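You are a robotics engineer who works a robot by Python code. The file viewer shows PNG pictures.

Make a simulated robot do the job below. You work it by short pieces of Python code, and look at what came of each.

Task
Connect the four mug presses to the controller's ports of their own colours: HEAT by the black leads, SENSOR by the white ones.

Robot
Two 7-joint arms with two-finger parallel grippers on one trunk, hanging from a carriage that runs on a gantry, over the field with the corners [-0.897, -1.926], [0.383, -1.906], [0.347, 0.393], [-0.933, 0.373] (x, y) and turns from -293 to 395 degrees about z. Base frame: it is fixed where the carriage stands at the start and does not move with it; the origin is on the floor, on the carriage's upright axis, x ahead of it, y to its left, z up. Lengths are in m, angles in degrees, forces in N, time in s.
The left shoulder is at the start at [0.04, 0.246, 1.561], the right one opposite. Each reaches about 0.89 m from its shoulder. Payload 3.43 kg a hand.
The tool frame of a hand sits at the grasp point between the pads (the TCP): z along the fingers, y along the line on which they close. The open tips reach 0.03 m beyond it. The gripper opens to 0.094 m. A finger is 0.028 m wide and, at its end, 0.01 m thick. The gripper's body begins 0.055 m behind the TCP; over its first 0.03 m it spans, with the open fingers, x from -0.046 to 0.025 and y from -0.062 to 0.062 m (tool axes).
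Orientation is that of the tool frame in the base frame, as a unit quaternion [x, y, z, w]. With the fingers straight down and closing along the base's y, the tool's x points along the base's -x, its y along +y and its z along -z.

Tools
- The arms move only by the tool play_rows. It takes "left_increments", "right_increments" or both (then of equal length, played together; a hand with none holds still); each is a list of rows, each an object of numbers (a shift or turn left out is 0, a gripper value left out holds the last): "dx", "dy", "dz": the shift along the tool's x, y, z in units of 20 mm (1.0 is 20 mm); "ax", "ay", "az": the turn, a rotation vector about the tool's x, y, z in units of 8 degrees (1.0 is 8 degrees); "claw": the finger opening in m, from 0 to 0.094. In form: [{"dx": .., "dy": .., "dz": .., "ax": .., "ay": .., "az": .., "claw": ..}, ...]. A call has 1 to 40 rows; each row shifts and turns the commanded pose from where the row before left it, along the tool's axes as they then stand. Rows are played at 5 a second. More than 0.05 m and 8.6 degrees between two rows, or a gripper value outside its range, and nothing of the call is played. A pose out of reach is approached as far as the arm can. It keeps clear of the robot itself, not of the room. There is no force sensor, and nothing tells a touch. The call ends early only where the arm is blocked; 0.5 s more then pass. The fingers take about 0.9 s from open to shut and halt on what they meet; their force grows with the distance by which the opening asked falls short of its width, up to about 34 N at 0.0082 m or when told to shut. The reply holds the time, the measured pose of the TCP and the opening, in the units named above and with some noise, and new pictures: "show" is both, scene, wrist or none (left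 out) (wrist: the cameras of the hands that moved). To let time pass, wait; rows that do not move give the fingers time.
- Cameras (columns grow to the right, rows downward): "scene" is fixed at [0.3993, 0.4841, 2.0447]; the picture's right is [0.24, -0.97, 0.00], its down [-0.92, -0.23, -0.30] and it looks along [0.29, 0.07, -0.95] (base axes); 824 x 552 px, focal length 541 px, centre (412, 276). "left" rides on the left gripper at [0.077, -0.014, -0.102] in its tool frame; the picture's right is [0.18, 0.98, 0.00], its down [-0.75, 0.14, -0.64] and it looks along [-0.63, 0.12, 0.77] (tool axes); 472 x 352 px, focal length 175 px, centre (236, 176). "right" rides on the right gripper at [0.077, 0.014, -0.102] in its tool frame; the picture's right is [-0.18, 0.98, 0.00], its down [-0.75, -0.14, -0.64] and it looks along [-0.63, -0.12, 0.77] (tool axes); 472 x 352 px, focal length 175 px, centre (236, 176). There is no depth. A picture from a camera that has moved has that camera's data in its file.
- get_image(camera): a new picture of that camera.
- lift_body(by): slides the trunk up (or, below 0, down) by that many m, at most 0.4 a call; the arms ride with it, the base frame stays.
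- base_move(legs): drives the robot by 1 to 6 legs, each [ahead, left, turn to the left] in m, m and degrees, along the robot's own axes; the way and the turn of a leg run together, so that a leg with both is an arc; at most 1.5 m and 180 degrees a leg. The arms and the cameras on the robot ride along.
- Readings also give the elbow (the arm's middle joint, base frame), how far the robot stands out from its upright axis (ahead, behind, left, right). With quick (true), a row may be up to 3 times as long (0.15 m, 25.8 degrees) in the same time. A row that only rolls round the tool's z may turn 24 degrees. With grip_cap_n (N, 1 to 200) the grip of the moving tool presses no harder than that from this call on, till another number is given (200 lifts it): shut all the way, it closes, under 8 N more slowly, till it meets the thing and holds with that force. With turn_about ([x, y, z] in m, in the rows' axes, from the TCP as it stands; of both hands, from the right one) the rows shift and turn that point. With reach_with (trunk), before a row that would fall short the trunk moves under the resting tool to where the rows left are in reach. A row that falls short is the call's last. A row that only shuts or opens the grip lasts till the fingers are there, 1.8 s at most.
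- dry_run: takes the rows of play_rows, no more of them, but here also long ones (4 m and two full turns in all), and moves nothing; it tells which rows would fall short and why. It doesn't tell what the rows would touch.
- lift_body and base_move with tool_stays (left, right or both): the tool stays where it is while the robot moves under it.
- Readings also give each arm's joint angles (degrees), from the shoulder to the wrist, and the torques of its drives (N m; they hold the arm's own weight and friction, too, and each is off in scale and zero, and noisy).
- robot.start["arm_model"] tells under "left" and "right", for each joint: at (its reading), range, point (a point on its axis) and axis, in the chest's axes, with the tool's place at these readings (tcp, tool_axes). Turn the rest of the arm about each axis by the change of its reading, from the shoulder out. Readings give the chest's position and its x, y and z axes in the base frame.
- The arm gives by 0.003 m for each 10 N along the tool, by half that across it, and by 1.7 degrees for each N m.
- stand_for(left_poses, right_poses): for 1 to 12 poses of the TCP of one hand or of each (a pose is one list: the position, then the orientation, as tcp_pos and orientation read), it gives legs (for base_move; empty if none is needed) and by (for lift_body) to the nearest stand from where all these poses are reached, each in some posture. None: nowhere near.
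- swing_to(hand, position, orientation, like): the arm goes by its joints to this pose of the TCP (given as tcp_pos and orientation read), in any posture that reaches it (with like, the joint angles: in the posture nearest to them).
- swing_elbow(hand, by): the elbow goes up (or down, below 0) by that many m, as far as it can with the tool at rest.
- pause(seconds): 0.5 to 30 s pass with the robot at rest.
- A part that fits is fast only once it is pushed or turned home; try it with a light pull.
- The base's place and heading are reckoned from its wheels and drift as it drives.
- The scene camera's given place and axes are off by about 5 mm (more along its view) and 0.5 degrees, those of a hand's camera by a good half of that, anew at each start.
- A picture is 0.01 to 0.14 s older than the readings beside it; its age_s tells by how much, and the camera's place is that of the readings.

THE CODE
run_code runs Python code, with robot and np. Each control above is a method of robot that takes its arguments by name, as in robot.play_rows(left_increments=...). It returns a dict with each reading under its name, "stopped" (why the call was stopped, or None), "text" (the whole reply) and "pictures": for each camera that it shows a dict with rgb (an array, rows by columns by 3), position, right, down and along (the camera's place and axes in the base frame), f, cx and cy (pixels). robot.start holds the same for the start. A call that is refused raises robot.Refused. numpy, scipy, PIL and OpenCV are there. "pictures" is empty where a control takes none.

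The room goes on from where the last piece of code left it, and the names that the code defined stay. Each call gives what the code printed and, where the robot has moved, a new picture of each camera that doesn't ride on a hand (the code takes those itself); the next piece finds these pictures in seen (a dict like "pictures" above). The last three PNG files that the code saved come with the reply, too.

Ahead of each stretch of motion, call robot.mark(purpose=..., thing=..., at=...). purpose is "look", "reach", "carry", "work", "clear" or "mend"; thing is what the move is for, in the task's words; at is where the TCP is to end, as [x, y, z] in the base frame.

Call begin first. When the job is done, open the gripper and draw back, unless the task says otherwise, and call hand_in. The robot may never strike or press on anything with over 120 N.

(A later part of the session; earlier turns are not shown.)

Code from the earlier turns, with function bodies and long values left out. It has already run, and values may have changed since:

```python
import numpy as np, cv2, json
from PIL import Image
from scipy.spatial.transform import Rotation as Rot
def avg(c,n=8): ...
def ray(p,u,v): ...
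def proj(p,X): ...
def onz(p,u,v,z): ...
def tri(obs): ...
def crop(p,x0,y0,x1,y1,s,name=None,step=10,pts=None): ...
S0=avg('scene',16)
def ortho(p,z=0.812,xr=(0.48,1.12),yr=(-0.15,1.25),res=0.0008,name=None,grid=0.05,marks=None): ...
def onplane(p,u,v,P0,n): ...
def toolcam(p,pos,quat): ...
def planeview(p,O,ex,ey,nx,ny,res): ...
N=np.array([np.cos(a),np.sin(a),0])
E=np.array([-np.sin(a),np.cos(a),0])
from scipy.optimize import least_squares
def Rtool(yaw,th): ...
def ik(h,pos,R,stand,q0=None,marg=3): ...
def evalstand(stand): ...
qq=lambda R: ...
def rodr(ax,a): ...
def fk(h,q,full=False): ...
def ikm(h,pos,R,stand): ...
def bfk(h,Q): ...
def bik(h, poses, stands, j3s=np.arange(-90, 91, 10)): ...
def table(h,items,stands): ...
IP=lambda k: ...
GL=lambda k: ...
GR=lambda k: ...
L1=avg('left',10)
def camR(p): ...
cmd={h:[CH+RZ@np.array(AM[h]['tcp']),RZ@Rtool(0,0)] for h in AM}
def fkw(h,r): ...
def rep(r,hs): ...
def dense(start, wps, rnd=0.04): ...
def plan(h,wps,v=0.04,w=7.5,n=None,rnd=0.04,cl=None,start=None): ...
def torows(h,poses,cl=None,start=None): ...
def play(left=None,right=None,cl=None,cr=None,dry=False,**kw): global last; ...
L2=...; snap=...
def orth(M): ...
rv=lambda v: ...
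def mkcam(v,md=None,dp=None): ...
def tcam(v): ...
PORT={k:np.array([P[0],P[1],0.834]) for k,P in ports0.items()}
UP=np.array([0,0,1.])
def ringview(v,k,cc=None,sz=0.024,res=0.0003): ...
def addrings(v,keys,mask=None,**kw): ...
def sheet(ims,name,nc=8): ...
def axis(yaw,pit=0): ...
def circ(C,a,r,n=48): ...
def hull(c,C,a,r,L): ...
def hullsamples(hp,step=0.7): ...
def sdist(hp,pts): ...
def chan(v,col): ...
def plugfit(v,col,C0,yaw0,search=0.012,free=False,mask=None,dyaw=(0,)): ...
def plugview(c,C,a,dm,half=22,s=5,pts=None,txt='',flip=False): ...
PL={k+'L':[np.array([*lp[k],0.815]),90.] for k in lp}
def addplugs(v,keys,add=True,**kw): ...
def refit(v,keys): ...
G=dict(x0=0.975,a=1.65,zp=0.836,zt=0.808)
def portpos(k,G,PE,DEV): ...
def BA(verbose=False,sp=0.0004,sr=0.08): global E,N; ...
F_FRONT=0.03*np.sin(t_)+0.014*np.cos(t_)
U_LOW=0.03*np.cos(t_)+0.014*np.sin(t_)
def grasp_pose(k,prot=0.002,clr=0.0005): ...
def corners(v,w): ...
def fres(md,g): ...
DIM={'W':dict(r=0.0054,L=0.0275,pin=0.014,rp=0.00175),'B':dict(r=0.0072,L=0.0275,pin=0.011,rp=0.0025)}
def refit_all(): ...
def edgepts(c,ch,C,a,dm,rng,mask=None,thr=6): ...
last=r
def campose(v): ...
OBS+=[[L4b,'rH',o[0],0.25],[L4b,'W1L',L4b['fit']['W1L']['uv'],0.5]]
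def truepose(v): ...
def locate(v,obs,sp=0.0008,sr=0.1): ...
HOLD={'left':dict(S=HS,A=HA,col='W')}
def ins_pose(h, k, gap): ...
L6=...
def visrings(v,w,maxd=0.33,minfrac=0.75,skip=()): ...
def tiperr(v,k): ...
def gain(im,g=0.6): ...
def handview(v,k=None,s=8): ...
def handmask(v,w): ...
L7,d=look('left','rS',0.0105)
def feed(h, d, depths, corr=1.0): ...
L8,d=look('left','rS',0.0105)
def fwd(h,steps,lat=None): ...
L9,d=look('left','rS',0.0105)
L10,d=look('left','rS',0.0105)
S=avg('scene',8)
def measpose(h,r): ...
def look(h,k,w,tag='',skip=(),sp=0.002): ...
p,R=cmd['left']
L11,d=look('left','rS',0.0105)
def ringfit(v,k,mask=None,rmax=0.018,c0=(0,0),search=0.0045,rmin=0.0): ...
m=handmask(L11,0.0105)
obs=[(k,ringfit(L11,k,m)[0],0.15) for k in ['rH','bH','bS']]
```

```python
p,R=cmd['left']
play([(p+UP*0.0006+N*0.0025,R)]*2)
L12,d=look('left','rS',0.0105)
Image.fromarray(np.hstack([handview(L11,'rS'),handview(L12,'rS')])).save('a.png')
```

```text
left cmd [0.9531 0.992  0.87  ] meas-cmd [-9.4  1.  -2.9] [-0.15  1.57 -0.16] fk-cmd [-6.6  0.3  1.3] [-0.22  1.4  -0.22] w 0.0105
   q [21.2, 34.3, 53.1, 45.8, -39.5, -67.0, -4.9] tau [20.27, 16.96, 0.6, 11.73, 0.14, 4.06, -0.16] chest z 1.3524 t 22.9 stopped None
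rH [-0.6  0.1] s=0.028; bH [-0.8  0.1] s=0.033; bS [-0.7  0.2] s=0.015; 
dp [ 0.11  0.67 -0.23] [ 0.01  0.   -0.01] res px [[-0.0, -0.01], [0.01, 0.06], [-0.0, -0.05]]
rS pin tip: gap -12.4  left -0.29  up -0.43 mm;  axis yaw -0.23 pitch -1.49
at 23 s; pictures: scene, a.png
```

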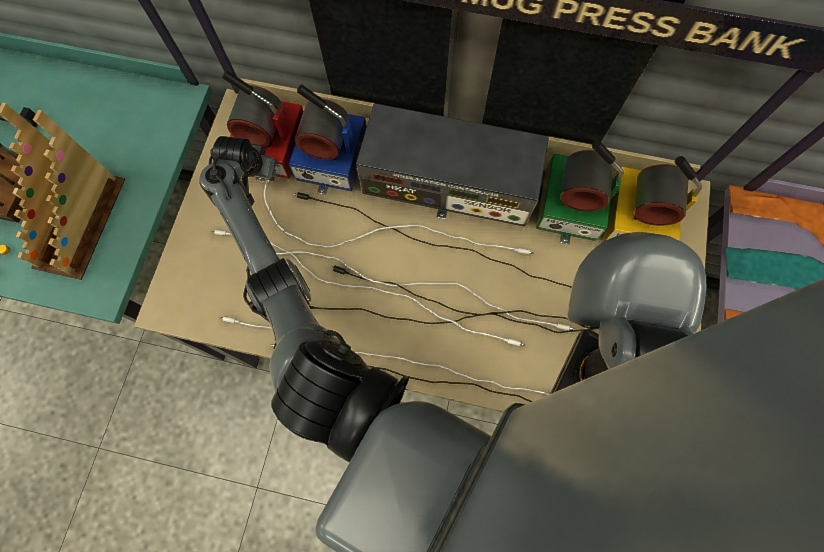

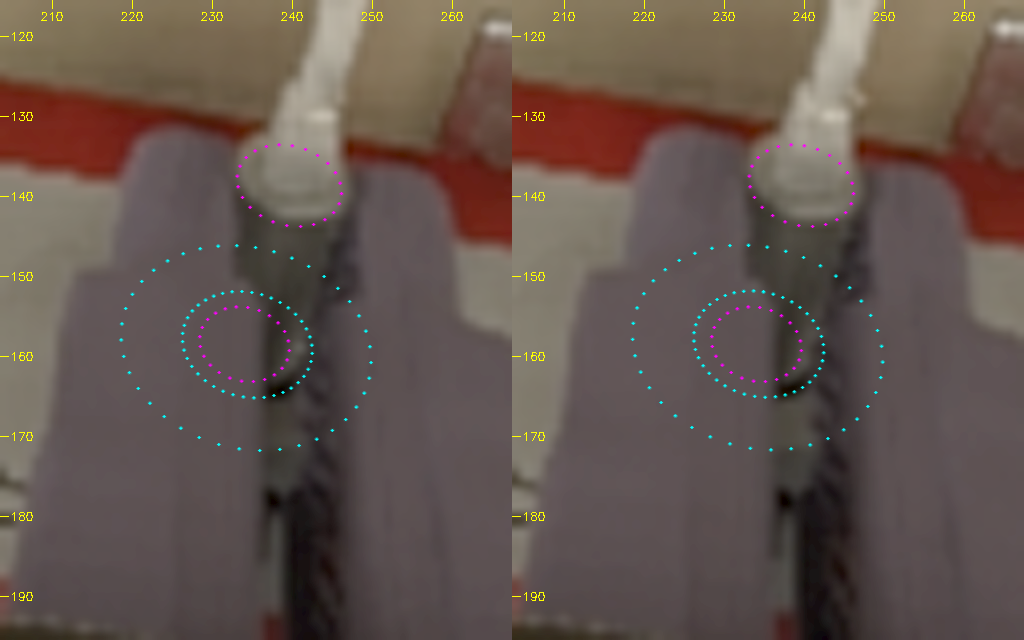

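```python
R=cmd['left'][1]; neu=np.array([0.9425,0.9918,0.8671])
play([((cmd['left'][0]+neu)/2,R),(neu,R),(neu-N*0.0028-UP*0.0005,R)])
L13,d=look('left','rS',0.0105)
Image.fromarray(np.hstack([handview(L12,'rS'),handview(L13,'rS')])).save('a.png')
```

```text
left cmd [0.9397 0.9918 0.8666] meas-cmd [3.5 1.6 1.3] [-0.02 -0.16 -0.14] fk-cmd [0.3 0.8 0.4] [ 0.08 -0.15  0.03] w 0.0105
   q [19.2, 32.9, 54.9, 48.6, -40.7, -66.0, -4.3] tau [9.83, 15.7, 2.2, 8.32, -0.31, -0.21, -0.17] chest z 1.3507 t 23.9 stopped None
rH [ 0.7 -0.2] s=0.020; bH [-0.5  0.1] s=0.031; bS [-0.8  0.3] s=0.018; 
dp [ 0.91 -0.03 -0.64] [ 0.06  0.   -0.05] res px [[-0.02, 0.04], [0.01, 0.06], [0.01, -0.09]]
rS pin tip: gap -12.3  left -0.29  up 0.39 mm;  axis yaw -0.12 pitch 0.16
at 24 s; pictures: scene, a.png
```

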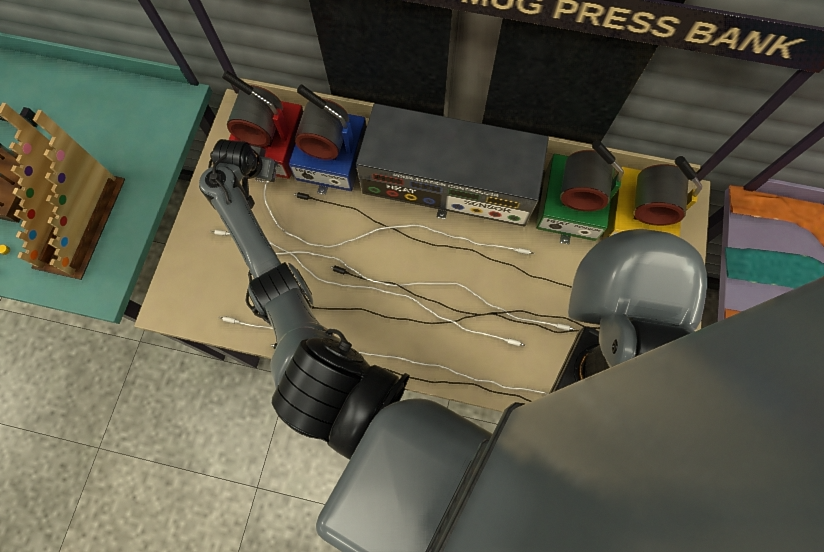

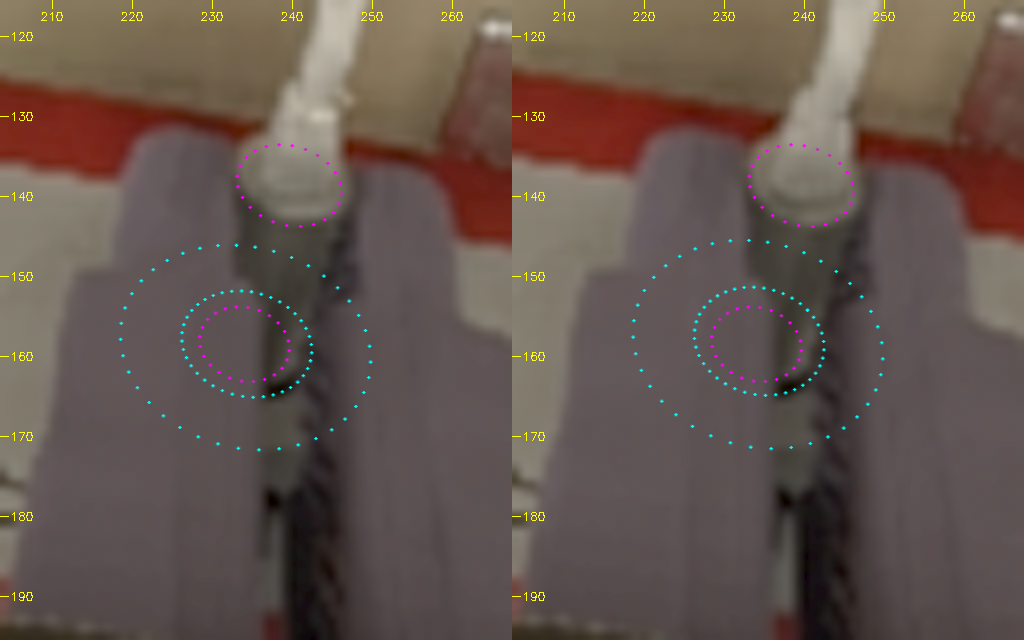

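```python
play([(neu-N*0.0045-UP*0.0009,R)])
L14,d=look('left','rS',0.0105)
if d@N>0.0113:
    out=neu-N*0.03+UP*0.03
    robot.mark(purpose='clear',thing='white lead',at=out.tolist())
    p=cmd['left'][0]
    play([(p,R),(neu-N*0.010+UP*0.004,R),(neu-N*0.022+UP*0.017,R),(out,R)],cl=0.034)
    L15=snap('left',tag='rS done')
    Image.fromarray(np.hstack([gain(crop(L15,190,100,280,190,8)),cv2.resize(L15['rgb'],(965,720),interpolation=cv2.INTER_CUBIC)])).save('a.png')
```

```text
left cmd [0.938  0.9917 0.8662] meas-cmd [5.1 1.8 1.6] [-0.02 -0.52 -0.14] fk-cmd [2.5 0.7 1.2] [ 0.08 -0.4  -0.18] w 0.0105
   q [19.2, 32.9, 55.0, 48.6, -40.9, -65.8, -4.4] tau [8.51, 16.58, 2.14, 8.28, -0.1, -0.72, -0.2] chest z 1.3507 t 24.2 stopped None
rH [0.2 0.6] s=0.020; bH [-0.4  0.6] s=0.031; bS [-0.6  0.8] s=0.018; 
dp [ 0.47  0.12 -0.99] [ 0.03  0.   -0.01] res px [[0.0, 0.0], [-0.03, 0.06], [0.02, -0.06]]
rS pin tip: gap -12.4  left -0.27  up 0.46 mm;  axis yaw -0.19 pitch 0.46
left cmd [0.9125 0.9913 0.8971] meas-cmd [1.8 1.7 0.1] [-0.05 -0.05 -0.03] fk-cmd [-0.1  0.3 -0.6] [-0.13  0.03 -0.09] w 0.0337
   q [17.8, 28.9, 63.4, 59.6, -50.4, -74.9, -0.2] tau [11.15, 16.34, 0.75, 8.43, 0.01, 0.41, -0.22] chest z 1.3505 t 25.9 stopped None
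at 26 s; pictures: scene, a.png
```

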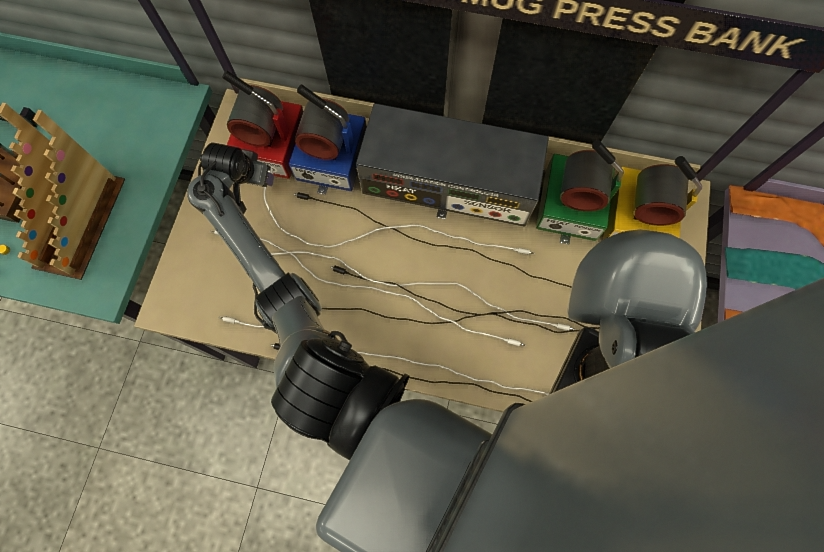

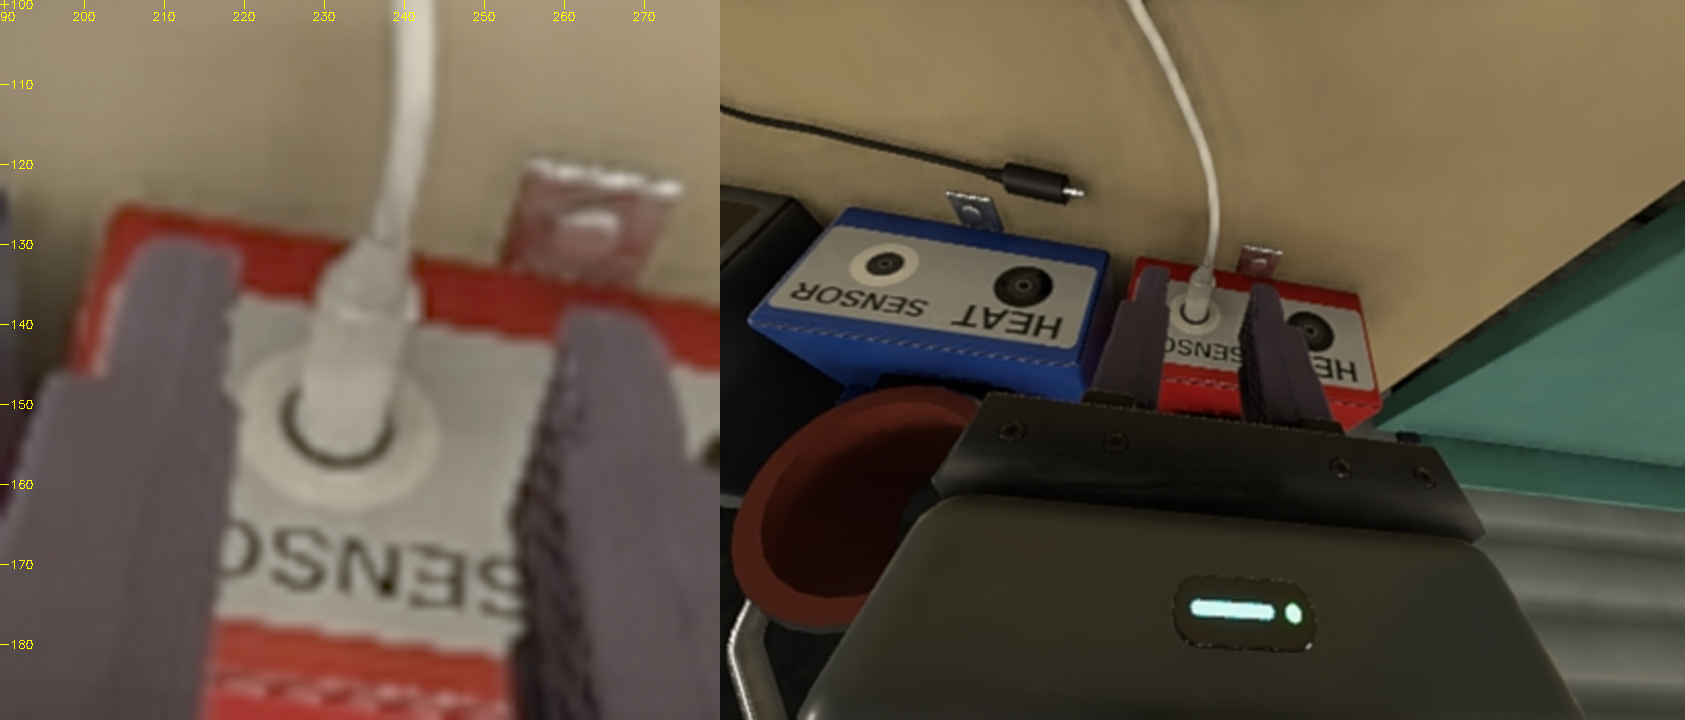

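```python
cS=mkcam(S0)
print('red grip start',tri([(cS,252,91),(mkcam(L1),448,329)]))
print('red post top',tri([(cS,277,108),(mkcam(L1),393,283)]))
print('blue grip tip',tri([(cS,300,87),(mkcam(L2),22,316)]))
print('blue cyl front centre',tri([(cS,317,146),(mkcam(L2),77,179)]))
print('blue base top corner',onplane(mkcam(L15),14.5,156,PORT['bS'],N))
ms=addrings(L15,['bH','bS'],mask=handmask(L15,0.034),rmax=0.018,search=0.003)
o=ringfit(L15,'rS',handmask(L15,0.034)&(np.arange(352)[:,None]>150),rmin=0.0095); print(o)
BA()
S1=avg('scene',6); S1['h']='scene'
ortho(mkcam(S1),z=0.803,name='a.png')
```

```text
red grip start (array([1.0407, 1.0087, 1.0427]), [array([-1.2,  0.4]), array([-2. ,  0.2])])
red post top (array([1.0588, 0.9779, 0.9655]), [array([-1.5,  0.4]), array([-1.9,  0.3])])
blue grip tip (array([1.0468, 0.8901, 1.0866]), [array([-0.6, -0. ]), array([-1.3, -0.2])])
blue cyl front centre (array([0.9942, 0.858 , 0.9499]), [array([1.1, 0.3]), array([2.1, 1.4])])
blue base top corner [0.9698 0.7927 0.8824]
bH [148.26 139.28] [-0.6  1. ] s=0.038
bS [ 80.39 128.58] [-0.4  1.2] s=0.024
(array([230.1339, 155.5343]), array([-0.0024,  0.0057]), np.float64(0.22693181977295607))
left [ 1.6 -0.9 -1.1] [0.22 0.28 0.14] sd [0.3 0.3 0.5] [0.08 0.1  0.08]
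right [ 1.5  1.2 -2.3] [ 0.07 -0.08 -0.03] sd [0.5 0.4 0.6] [0.11 0.17 0.1 ]
scene [5.1 2.  0.5] [ 0.35  0.12 -0.45] sd [5.4 4.  2.4] [0.15 0.25 0.07]
{'x0': 0.9745, 'a': 0.9582, 'zp': 0.8381, 'zt': 0.7993} sd [0.0006 0.0681 0.0005 0.0005] dev {'r': np.float64(-0.1), 'b': np.float64(0.1), 'c': np.float64(0.0), 'g': np.float64(-0.0), 'y': np.float64(0.0)} chi 0.47
at 26 s; pictures: a.png
```

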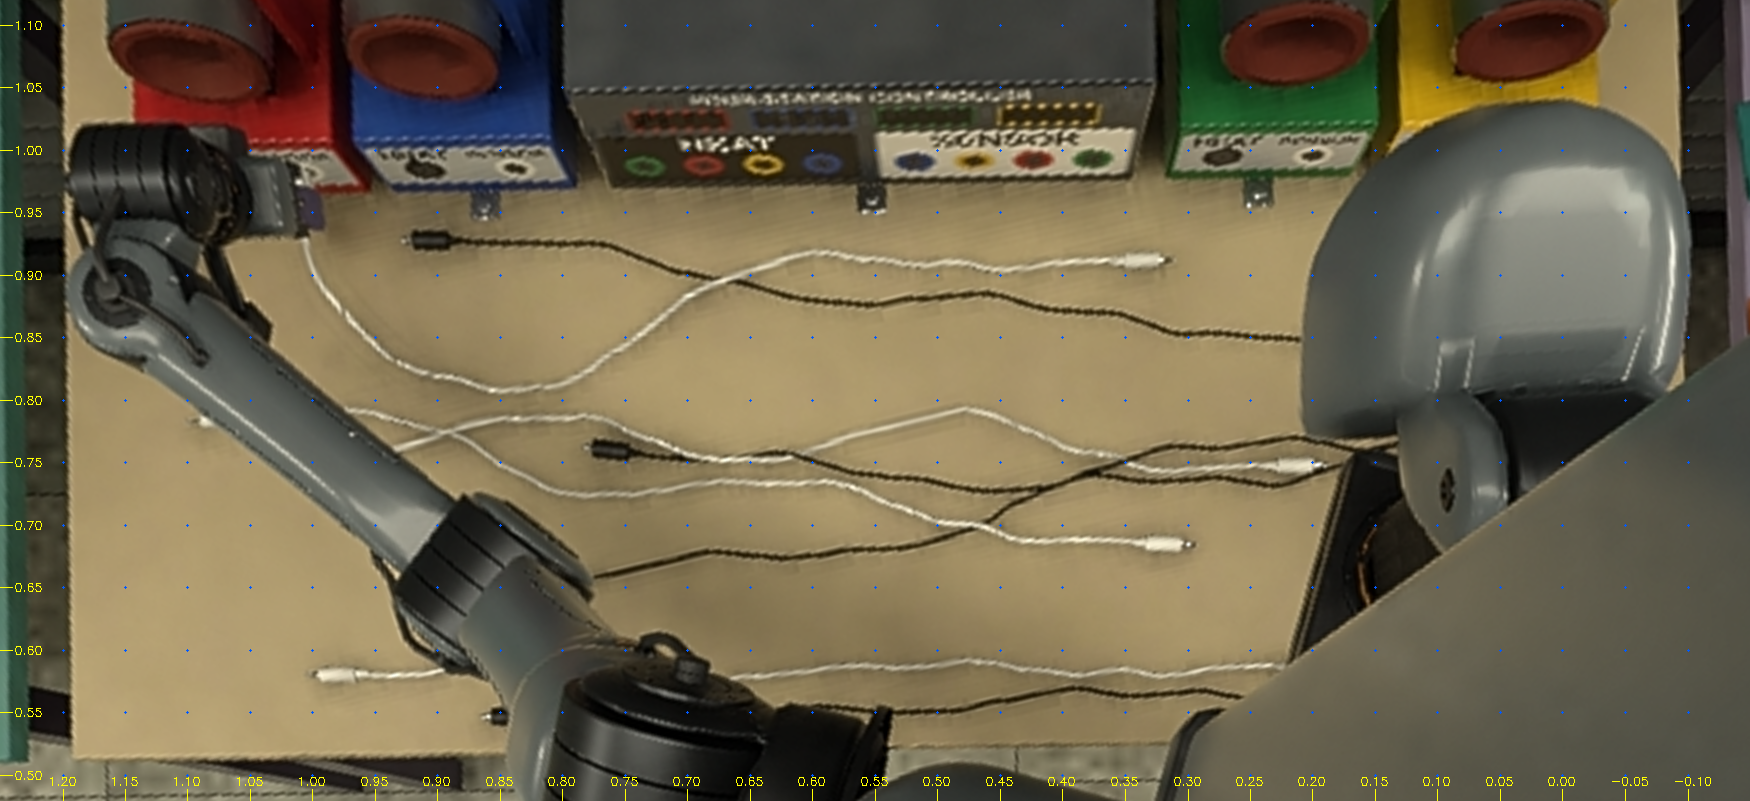

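```python
def go(h,wps,purpose,thing,at=None,cl=None,v=0.04,w=7.5,rnd=0.04,other=None):
    pl=plan(h,wps,v=v,w=w,rnd=rnd); kw={h:pl}
    r=play(**kw,dry=True)
    if 'every row is in reach' not in r['text']: return None
    robot.mark(purpose=purpose,thing=thing,at=np.round(wps[-1][0] if at is None else at,4).tolist())
    return play(**kw,**({'cl':cl} if h=='left' else {'cr':cl}))
def snap2(h,tag):
    v=snap(h,tag=tag); pm,Rm=measpose(h,last); pf,Rf=v['fk']
    v['dp']=np.r_[(pm-pf)*(1.0 if np.linalg.norm(pm-pf)>0.0025 else 0.3),0.5*Rot.from_matrix(Rm@Rf.T).as_rotvec()]
    v['fk']=truepose(v); v['dp']=np.zeros(6); return v
def seeplug(h,k,search=0.006,dyaw=(0,),w=0.034,rings=True,skip=()):
    v=snap2(h,k); m=handmask(v,w)
    if rings:
        ks,_=visrings(v,w,minfrac=0.75,skip=tuple(DONE)+tuple(skip),maxd=0.3); obs=[]
        for kk in ks:
            o=ringfit(v,kk,m)
            if o is not None and o[2]<0.1: obs.append((kk,o[0],0.25)); print(kk,(o[1]*1e3).round(1),end='; ')
        if obs: locate(v,obs,sp=0.0005,sr=0.08)
        v['obs']=obs
    C=PL[k][0].copy(); C[2]=G['zt']+DIM[k[0]]['r']
    f=plugfit(v,k[0],C,PL[k][1],search=search,dyaw=dyaw,mask=m); v['fit']={k:f}
    print(k,'was',PL[k][0].round(4),round(PL[k][1],1),'now',f['C'].round(4),'%.1f rms %.2f n %d'%(f['yaw'],f['rms'],f['n']))
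    p,R=truepose(v); print('true-cmd',((p-cmd[h][0])*1e3).round(1),'tip clearance %.1f'%((p[2]-U_LOW-G['zt'])*1e3))
    big=cv2.resize(v['rgb'],(751,560),interpolation=cv2.INTER_CUBIC)
    Image.fromarray(np.hstack([gain(plugview(mkcam(v),f['C'],axis(f['yaw']),f['dm'],half=35,s=8,txt=k),0.75),big])).save('a.png')
    return v,f
DONE={'rS':'W1L'}
g=grasp_pose('B1L'); hov=(g[0]+[-0.007,-0.008,0.04],g[1])
go('left',[(np.array([0.892,0.94,0.90]),Rtool(45,20)),hov],'reach','black lead',at=g[0])
v,f=seeplug('left','B1L')
```

```text
DRY 13 every row is in reach
left cmd [0.9188 0.8849 0.8728] meas-cmd [ 0.4 -1.4  0.4] [0.19 0.07 0.1 ] fk-cmd [-1.4 -0.2  1.3] [ 0.23 -0.05  0.16] w 0.0337
   q [10.0, 25.3, 19.3, 74.2, 12.6, -89.6, 68.3] tau [12.99, 11.9, 4.41, 8.64, 0.21, 0.1, -0.2] chest z 1.3505 t 28.9 stopped None
bS [-0.1  0. ]; dp [-0.02  0.11  0.05] [ 0. -0.  0.] res px [[0.0, 0.01]]
B1L was [0.9259 0.9046 0.8065] 89.5 now [0.9267 0.9041 0.8065] 89.3 rms 0.16 n 81
true-cmd [-1.3 -0.8  1.1] tip clearance 41.6
at 29 s; pictures: scene, a.png
```

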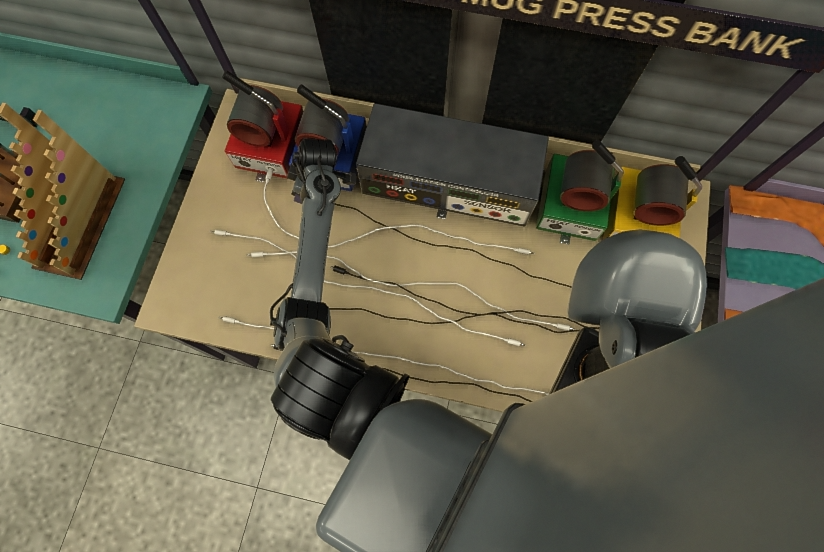

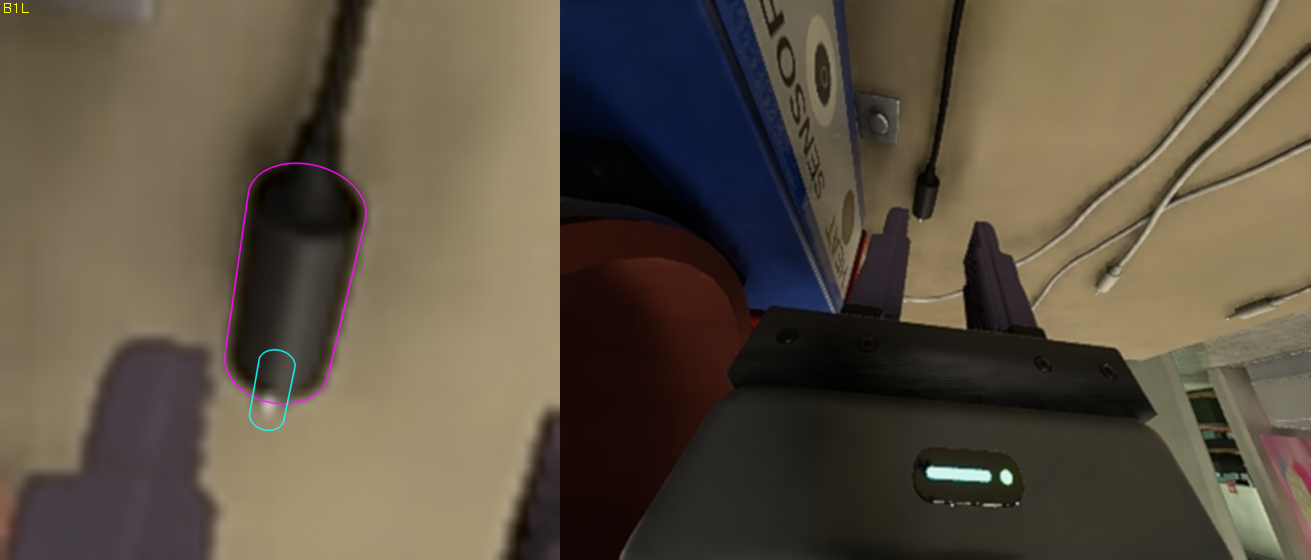

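```python
def descend(h,k,f,v,side=0.0,prot=0.0025,clr=0.001,gain_=0.5,yaw=None):
    PL[k]=[f['C'].copy(),f['yaw'] if yaw is None else yaw]
    g=grasp_pose(k,prot=prot,clr=clr); e=truepose(v)[0]-cmd[h][0]
    tgt=(g[0]+side*g[1][:,1]-gain_*e,g[1])
    play(**{h:plan(h,[tgt],v=0.02)})
    v2,f2=seeplug(h,k,search=0.003)
    p,R=truepose(v2); a=axis(f2['yaw']); S=f2['C']+a*DIM[k[0]]['L']/2
    print('protrusion %.1f side %.1f'%(((S-p)@a-F_FRONT)*1e3,(f2['C']-p)@R[:,1]*1e3))
    return v2,f2
v2,f2=descend('left','B1L',f,v,side=0.005)
```

```text
left cmd [0.9222 0.8923 0.8327] meas-cmd [0.4 1.6 0.1] [ 0.11 -0.14  0.06] fk-cmd [-1.4 -1.4 -0.2] [ 0.13 -0.1   0.02] w 0.0336
   q [12.1, 24.4, 19.3, 65.6, 12.1, -82.2, 68.2] tau [13.39, 11.05, 3.48, 8.23, 0.14, 0.58, -0.19] chest z 1.3506 t 30.0 stopped None
bS [0.1 0.1]; dp [-0.02 -0.09 -0.07] [ 0.  0. -0.] res px [[0.0, -0.01]]
B1L was [0.9267 0.9041 0.8065] 89.3 now [0.927  0.9032 0.8065] 89.9 rms 0.30 n 81
true-cmd [-1.3 -0.9 -0.2] tip clearance 0.3
protrusion 2.1 side -6.0
at 30 s; pictures: scene, a.png
```

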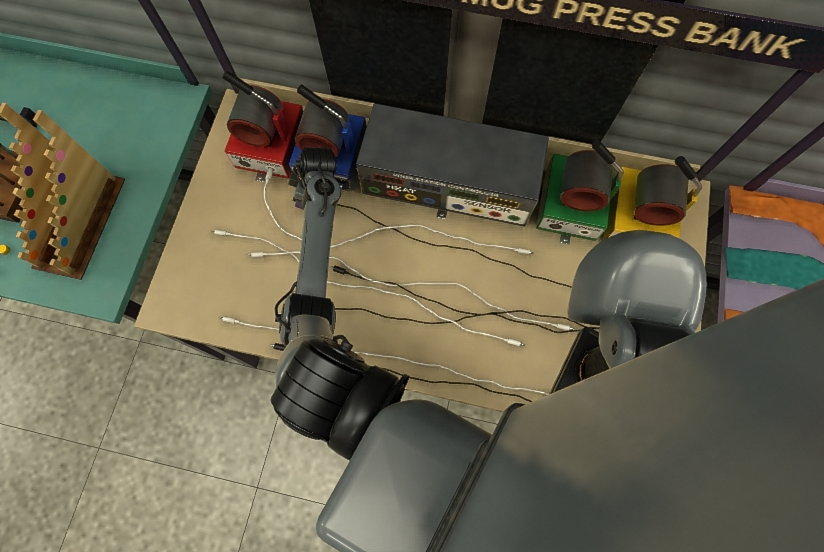

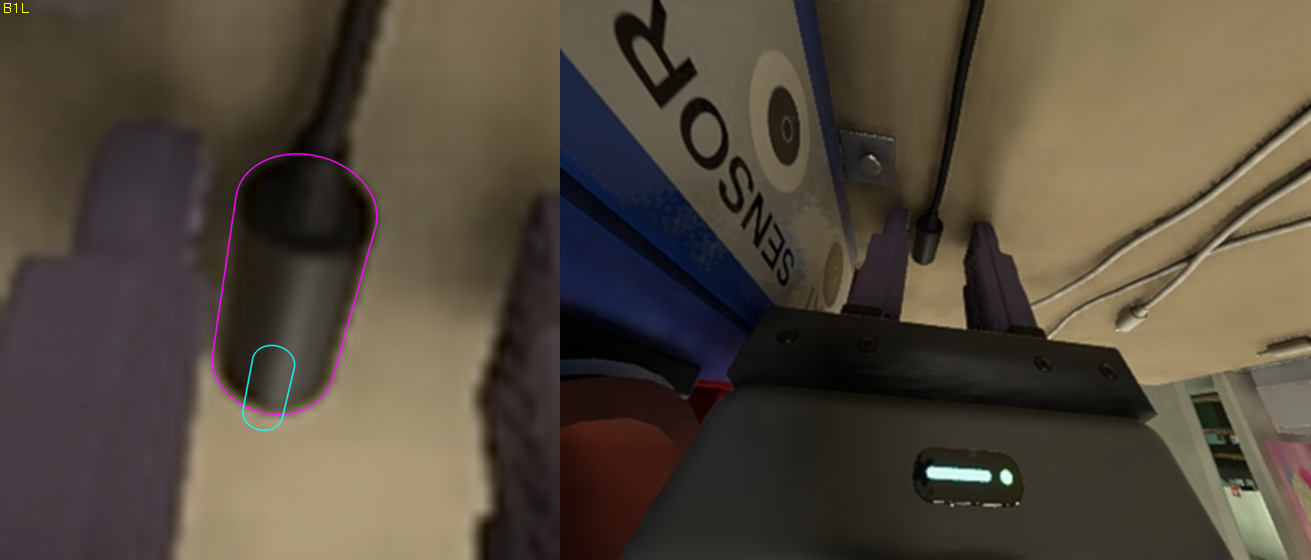

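```python
def shut(h,k,v2,f2,adj=0.0,dz=0.0,side=0.0,Sw=None):
    p,R=cmd[h]; a=axis(f2['yaw']); q=(p+a*adj+UP*dz+R[:,1]*side,R)
    if abs(adj)+abs(dz)+abs(side)>0: rows=[q,q]; c={1:0.0}
    else: rows=[q]; c={0:0.0}
    play(**{h:rows,('cl' if h=='left' else 'cr'):c})
    v=snap2(h,k+' shut'); w=last[h+'_grip_width']; m=handmask(v,w); obs=[]
    for kk,_,_ in v2.get('obs',[]):
        o=ringfit(v,kk,m)
        if o is not None and o[2]<0.1: obs.append((kk,o[0],0.25))
    if obs: locate(v,obs,sp=0.0005,sr=0.08)
    p,R=truepose(v); col=k[0]
    Sw=f2['C']+a*DIM[col]['L']/2 if Sw is None else Sw
    S=R.T@(Sw-p); S[1]=0; A=R.T@a; A[1]=0; A/=np.linalg.norm(A)
    HOLD[h]=dict(S=S,A=A,col=col,key=k)
    print('shoulder in tool',S,'lean %.2f'%np.degrees(np.arctan2(A[2],-A[0])),'protrusion %.1f'%((S@A-np.array([-0.014,0,0.03])@A)*1e3),'clearance %.1f'%((p[2]-U_LOW-G['zt'])*1e3))
    Image.fromarray(np.hstack([handview(v2),handview(v)])).save('a.png')
    return v
DIM['B'].update(r=0.0070,L=0.0272,pin=0.010)
v3=shut('left','B1L',v2,f2,adj=-0.0007,dz=0.0003)
```

```text
left cmd [0.9222 0.8916 0.833 ] meas-cmd [ 0.5  2.3 -0.2] [ 0.11 -0.3   0.03] fk-cmd [-1.7 -1.1 -0.5] [ 0.08 -0.23  0.12] w 0.0137
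   q [12.0, 24.3, 19.4, 65.8, 12.2, -82.2, 68.2] tau [13.61, 11.15, 2.95, 8.52, 0.16, 0.24, -0.19] chest z 1.3505 t 31.2 stopped None
dp [0.18 0.01 0.1 ] [-0.   -0.    0.01] res px [[-0.02, 0.01]]
shoulder in tool [-0.015   0.      0.0335] lean 20.09 protrusion 2.2 clearance 0.5
at 31 s; pictures: scene, a.png
```

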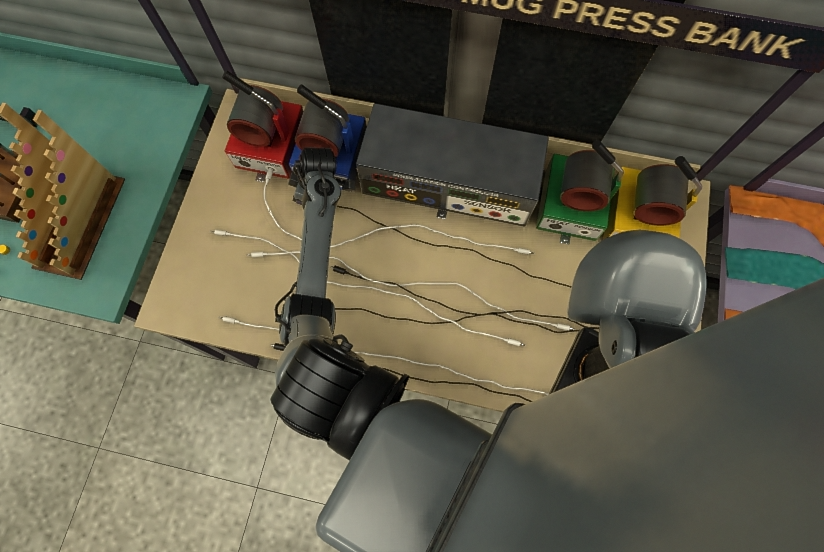

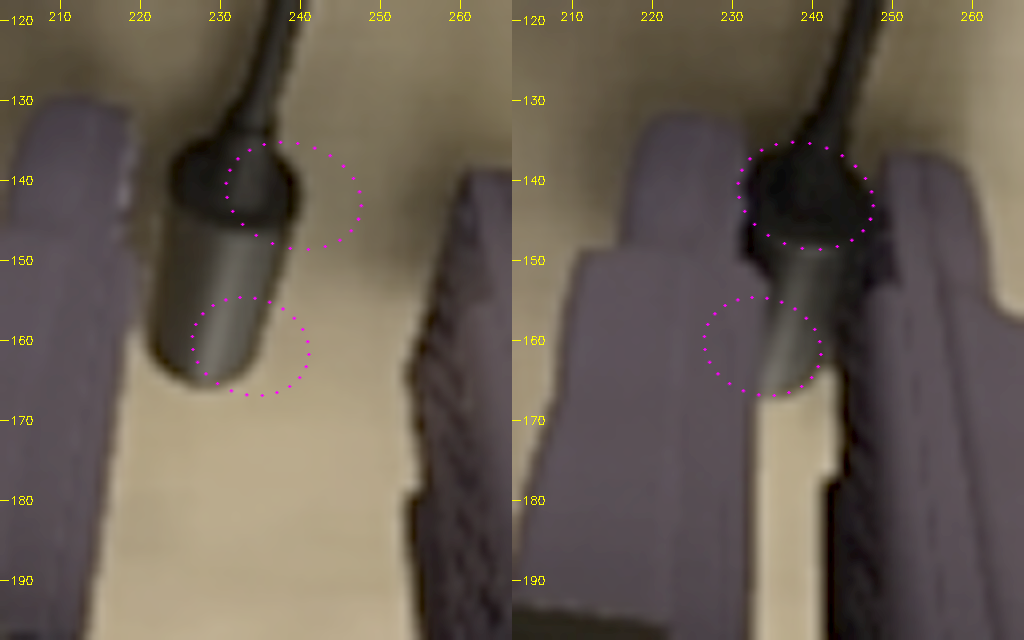

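```python
NAME={'W':'white lead','B':'black lead'}
def carry(h,k,vias,gap=0.005,v=0.03,back=0.022,rnd=0.03):
    col=HOLD[h]['col']; pre=ins_pose(h,k,DIM[col]['pin']+gap)
    mid=(pre[0]-N*back+UP*0.003,pre[1])
    pl=plan(h,list(vias)+[mid,(pre[0]-N*0.003,pre[1])],v=v,rnd=rnd)+[pre]
    r=play(**{h:pl},dry=True)
    if 'every row is in reach' not in r['text']: return None,None
    robot.mark(purpose='carry',thing=NAME[col],at=np.round(pre[0],4).tolist())
    play(**{h:pl})
    return check(h,k,full=True)
def check(h,k,full=False,prev=None):
    w=last[h+'_grip_width']
    v,d=look(h,k,w,skip=tuple(DONE)+(k,),sp=0.0015)
    ims=[handview(v,k)]
    if prev is not None: ims=[handview(prev,k)]+ims
    if full: ims.append(cv2.resize(v['rgb'],(858,640),interpolation=cv2.INTER_CUBIC))
    Image.fromarray(np.hstack(ims)).save('a.png')
    return v,d
p0=cmd['left'][0]
va,d=carry('left','cHg',[(p0+[-0.015,-0.01,0.045],Rtool(82,20)),(np.array([0.895,0.77,0.888]),Rtool(22,20))])
```

```text
DRY 16 every row is in reach
left cmd [0.9301 0.7265 0.8644] meas-cmd [0.1 0.7 0.8] [-0.27 -0.06 -0.08] fk-cmd [-1.2  0.6  1. ] [-0.24 -0.24 -0.11] w 0.0137
   q [7.2, 5.0, 36.4, 90.1, -34.3, -77.7, 14.5] tau [12.14, 7.22, 1.02, 8.92, 0.04, 0.3, -0.14] chest z 1.3508 t 34.8 stopped None
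bH [-1.3  0.9] s=0.018; bS [-1.  1.] s=0.028; cHr [-0.8  1.2] s=0.029; cHy [-0.5  1.2] s=0.018; cHb [-0.4  1.3] s=0.054; 
dp [-0.44  0.76 -0.87] [ 0.05  0.   -0.01] res px [[0.03, 0.04], [-0.05, -0.01], [0.09, 0.01], [-0.1, -0.0], [0.05, -0.03]]
cHg pin tip: gap 6.6  left 0.96  up 0.15 mm;  axis yaw -0.11 pitch 0.14
at 35 s; pictures: scene, a.png
```

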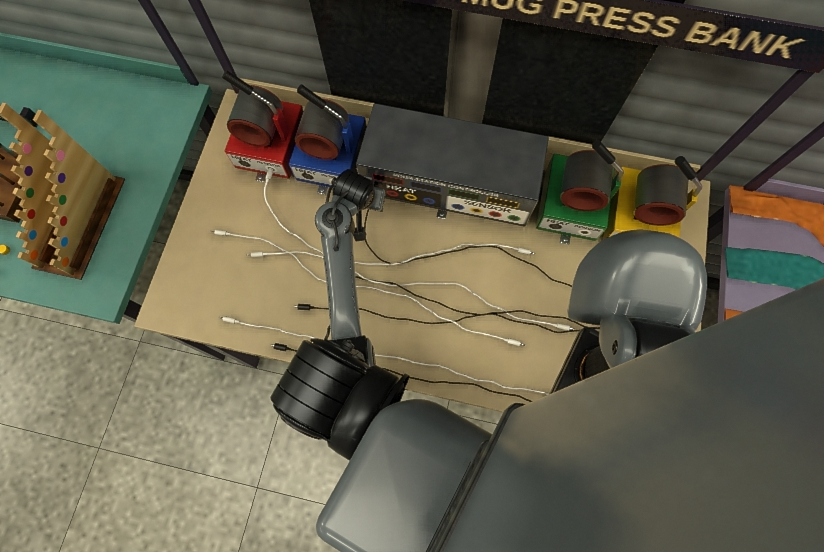

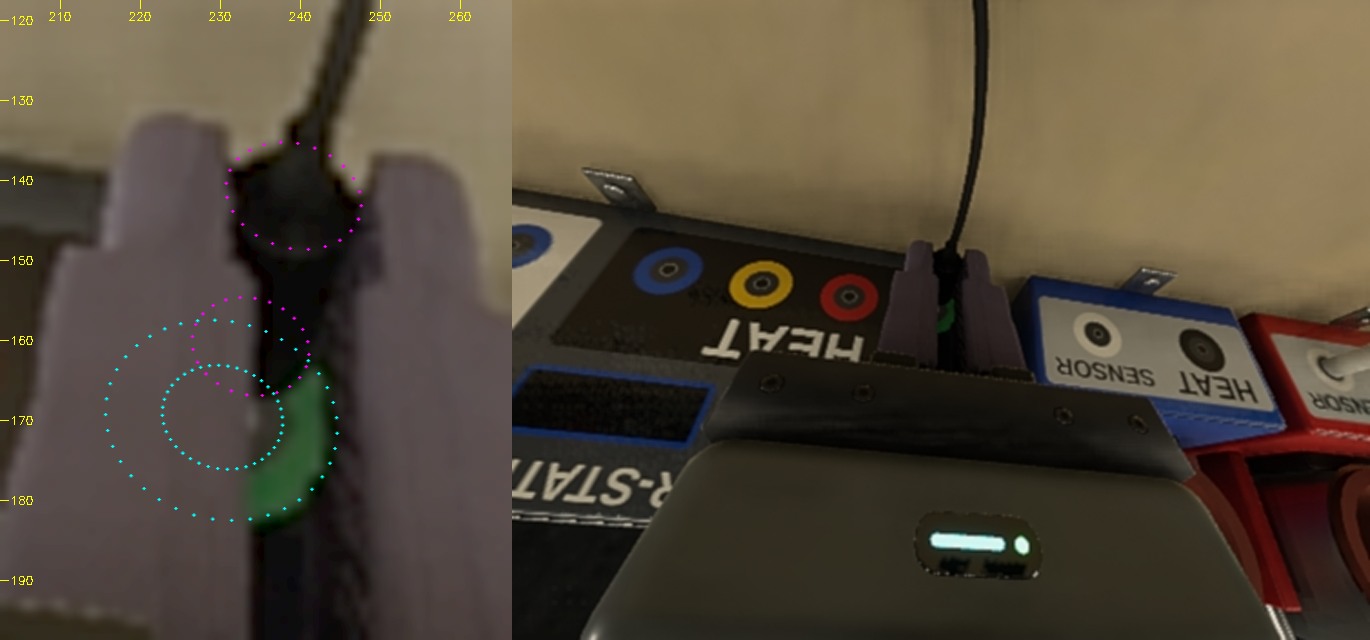

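```python
BASE={}
def push(h,k,d=None,ss=(),first=False):
    # ss: commanded pin depths in mm; the aim rises with the load, as the wrist dips under it
    if d is not None:
        p,R=cmd[h]; BASE[h]=(p-d,R)
    b,R=BASE[h]
    up=lambda s:np.interp(s,[0,4,8,12,16,19.5,22,26],[0,0.2,0.5,1.2,2.0,2.3,2.7,3.3])
    robot.mark(purpose='work',thing=NAME[HOLD[h]['col']],at=np.round(b+N*DIM[HOLD[h]['col']]['pin'],4).tolist())
    return play(**{h:[(b+N*s*1e-3+UP*up(s)*1e-3,R) for s in ss]})
push('left','cHg',d,[-4,-1,2,5])
vb,d=check('left','cHg',prev=va)
```

```text
left cmd [0.9416 0.7257 0.8645] meas-cmd [-1.9  2.   0.5] [-0.39  0.05 -0.1 ] fk-cmd [-3.1  0.1 -0.2] [-0.35  0.03 -0.09] w 0.0137
   q [8.5, 6.0, 35.4, 88.1, -33.5, -77.6, 14.6] tau [13.77, 8.12, 0.89, 8.63, 0.47, 1.0, -0.08] chest z 1.3498 t 35.9 stopped None
bH [-1.3 -0.3] s=0.017; bS [-1.  -0.1] s=0.024; cHr [-0.5  0.3] s=0.035; cHy [0.  0.5] s=0.016; cHb [0.3 0.6] s=0.062; 
dp [-0.79  0.55  0.32] [ 0.1   0.   -0.07] res px [[0.02, 0.07], [-0.07, 0.02], [0.13, 0.01], [-0.1, -0.05], [0.02, -0.04]]
cHg pin tip: gap -2.6  left -0.18  up 0.40 mm;  axis yaw -0.16 pitch -0.05
at 36 s; pictures: scene, a.png
```

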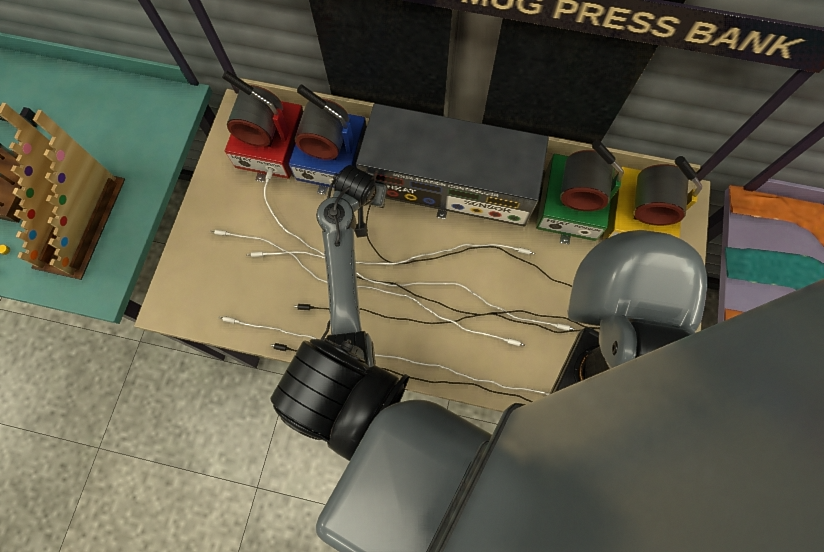

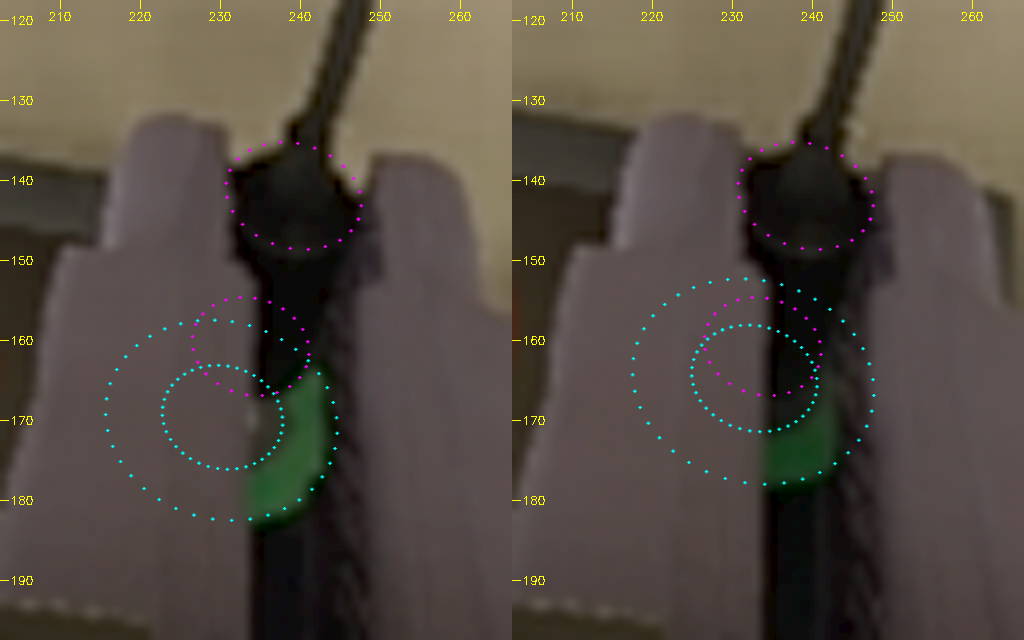

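```python
push('left','cHg',None,[9,13,16.5,19.5,19.5])
vc,d=check('left','cHg',prev=vb)
```

```text
left cmd [0.9561 0.7259 0.8665] meas-cmd [-10.5   1.2  -1.9] [-0.26  1.09 -0.19] fk-cmd [-7.2  0.2  1. ] [-0.18  0.86 -0.11] w 0.0137
   q [10.3, 7.2, 34.4, 85.9, -32.8, -78.4, 14.6] tau [21.58, 9.3, 0.7, 10.31, 0.85, 4.03, -0.19] chest z 1.3506 t 37.0 stopped None
bH [-0.7 -0.9] s=0.022; bS [-0.6 -0.7] s=0.021; cHr [-0.9 -0.5] s=0.033; cHy [-0.7 -0.5] s=0.019; cHb [-0.9 -0.4] s=0.069; 
dp [0.07 0.77 0.53] [ 0.07  0.   -0.  ] res px [[0.05, 0.05], [-0.07, 0.0], [0.08, -0.01], [-0.11, -0.03], [0.06, -0.0]]
cHg pin tip: gap -8.7  left 0.01  up 0.18 mm;  axis yaw -0.16 pitch -0.98
at 37 s; pictures: scene, a.png
```

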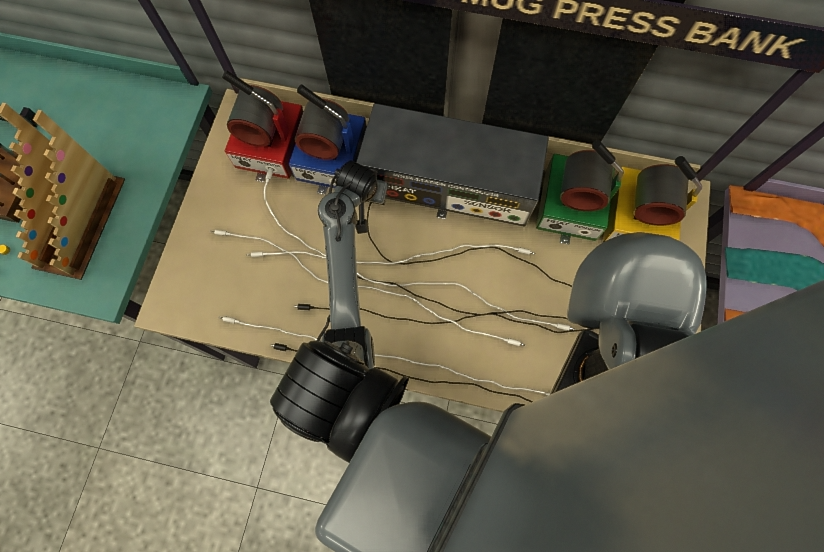

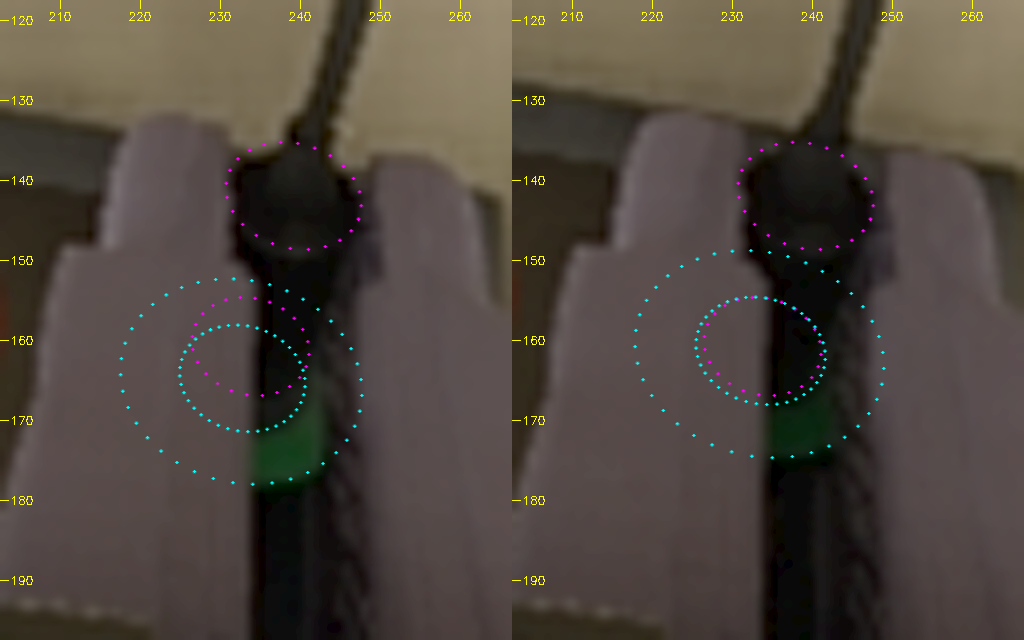

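```python
push('left','cHg',None,[22.5,22.5])
vd,d=check('left','cHg',prev=vc)
```

```text
left cmd [0.9591 0.726  0.867 ] meas-cmd [-13.1   1.1  -2.6] [-0.27  1.56 -0.19] fk-cmd [-8.8  0.7  0.4] [-0.21  1.37 -0.04] w 0.0137
   q [10.8, 7.4, 34.4, 85.3, -32.8, -78.9, 14.6] tau [22.91, 10.1, 0.22, 10.29, 1.12, 5.11, -0.11] chest z 1.3505 t 37.5 stopped None
bH [-0.3 -1.1] s=0.020; bS [-0.5 -0.9] s=0.019; cHr [-0.9 -0.5] s=0.032; cHy [-0.7 -0.4] s=0.019; cHb [-0.8 -0.4] s=0.070; 
dp [0.13 0.79 0.54] [ 0.07  0.   -0.06] res px [[0.03, 0.06], [-0.07, 0.02], [0.12, -0.0], [-0.07, -0.05], [0.01, -0.01]]
cHg pin tip: gap -8.9  left 0.00  up -0.31 mm;  axis yaw -0.17 pitch -1.47
at 38 s; pictures: scene, a.png
```

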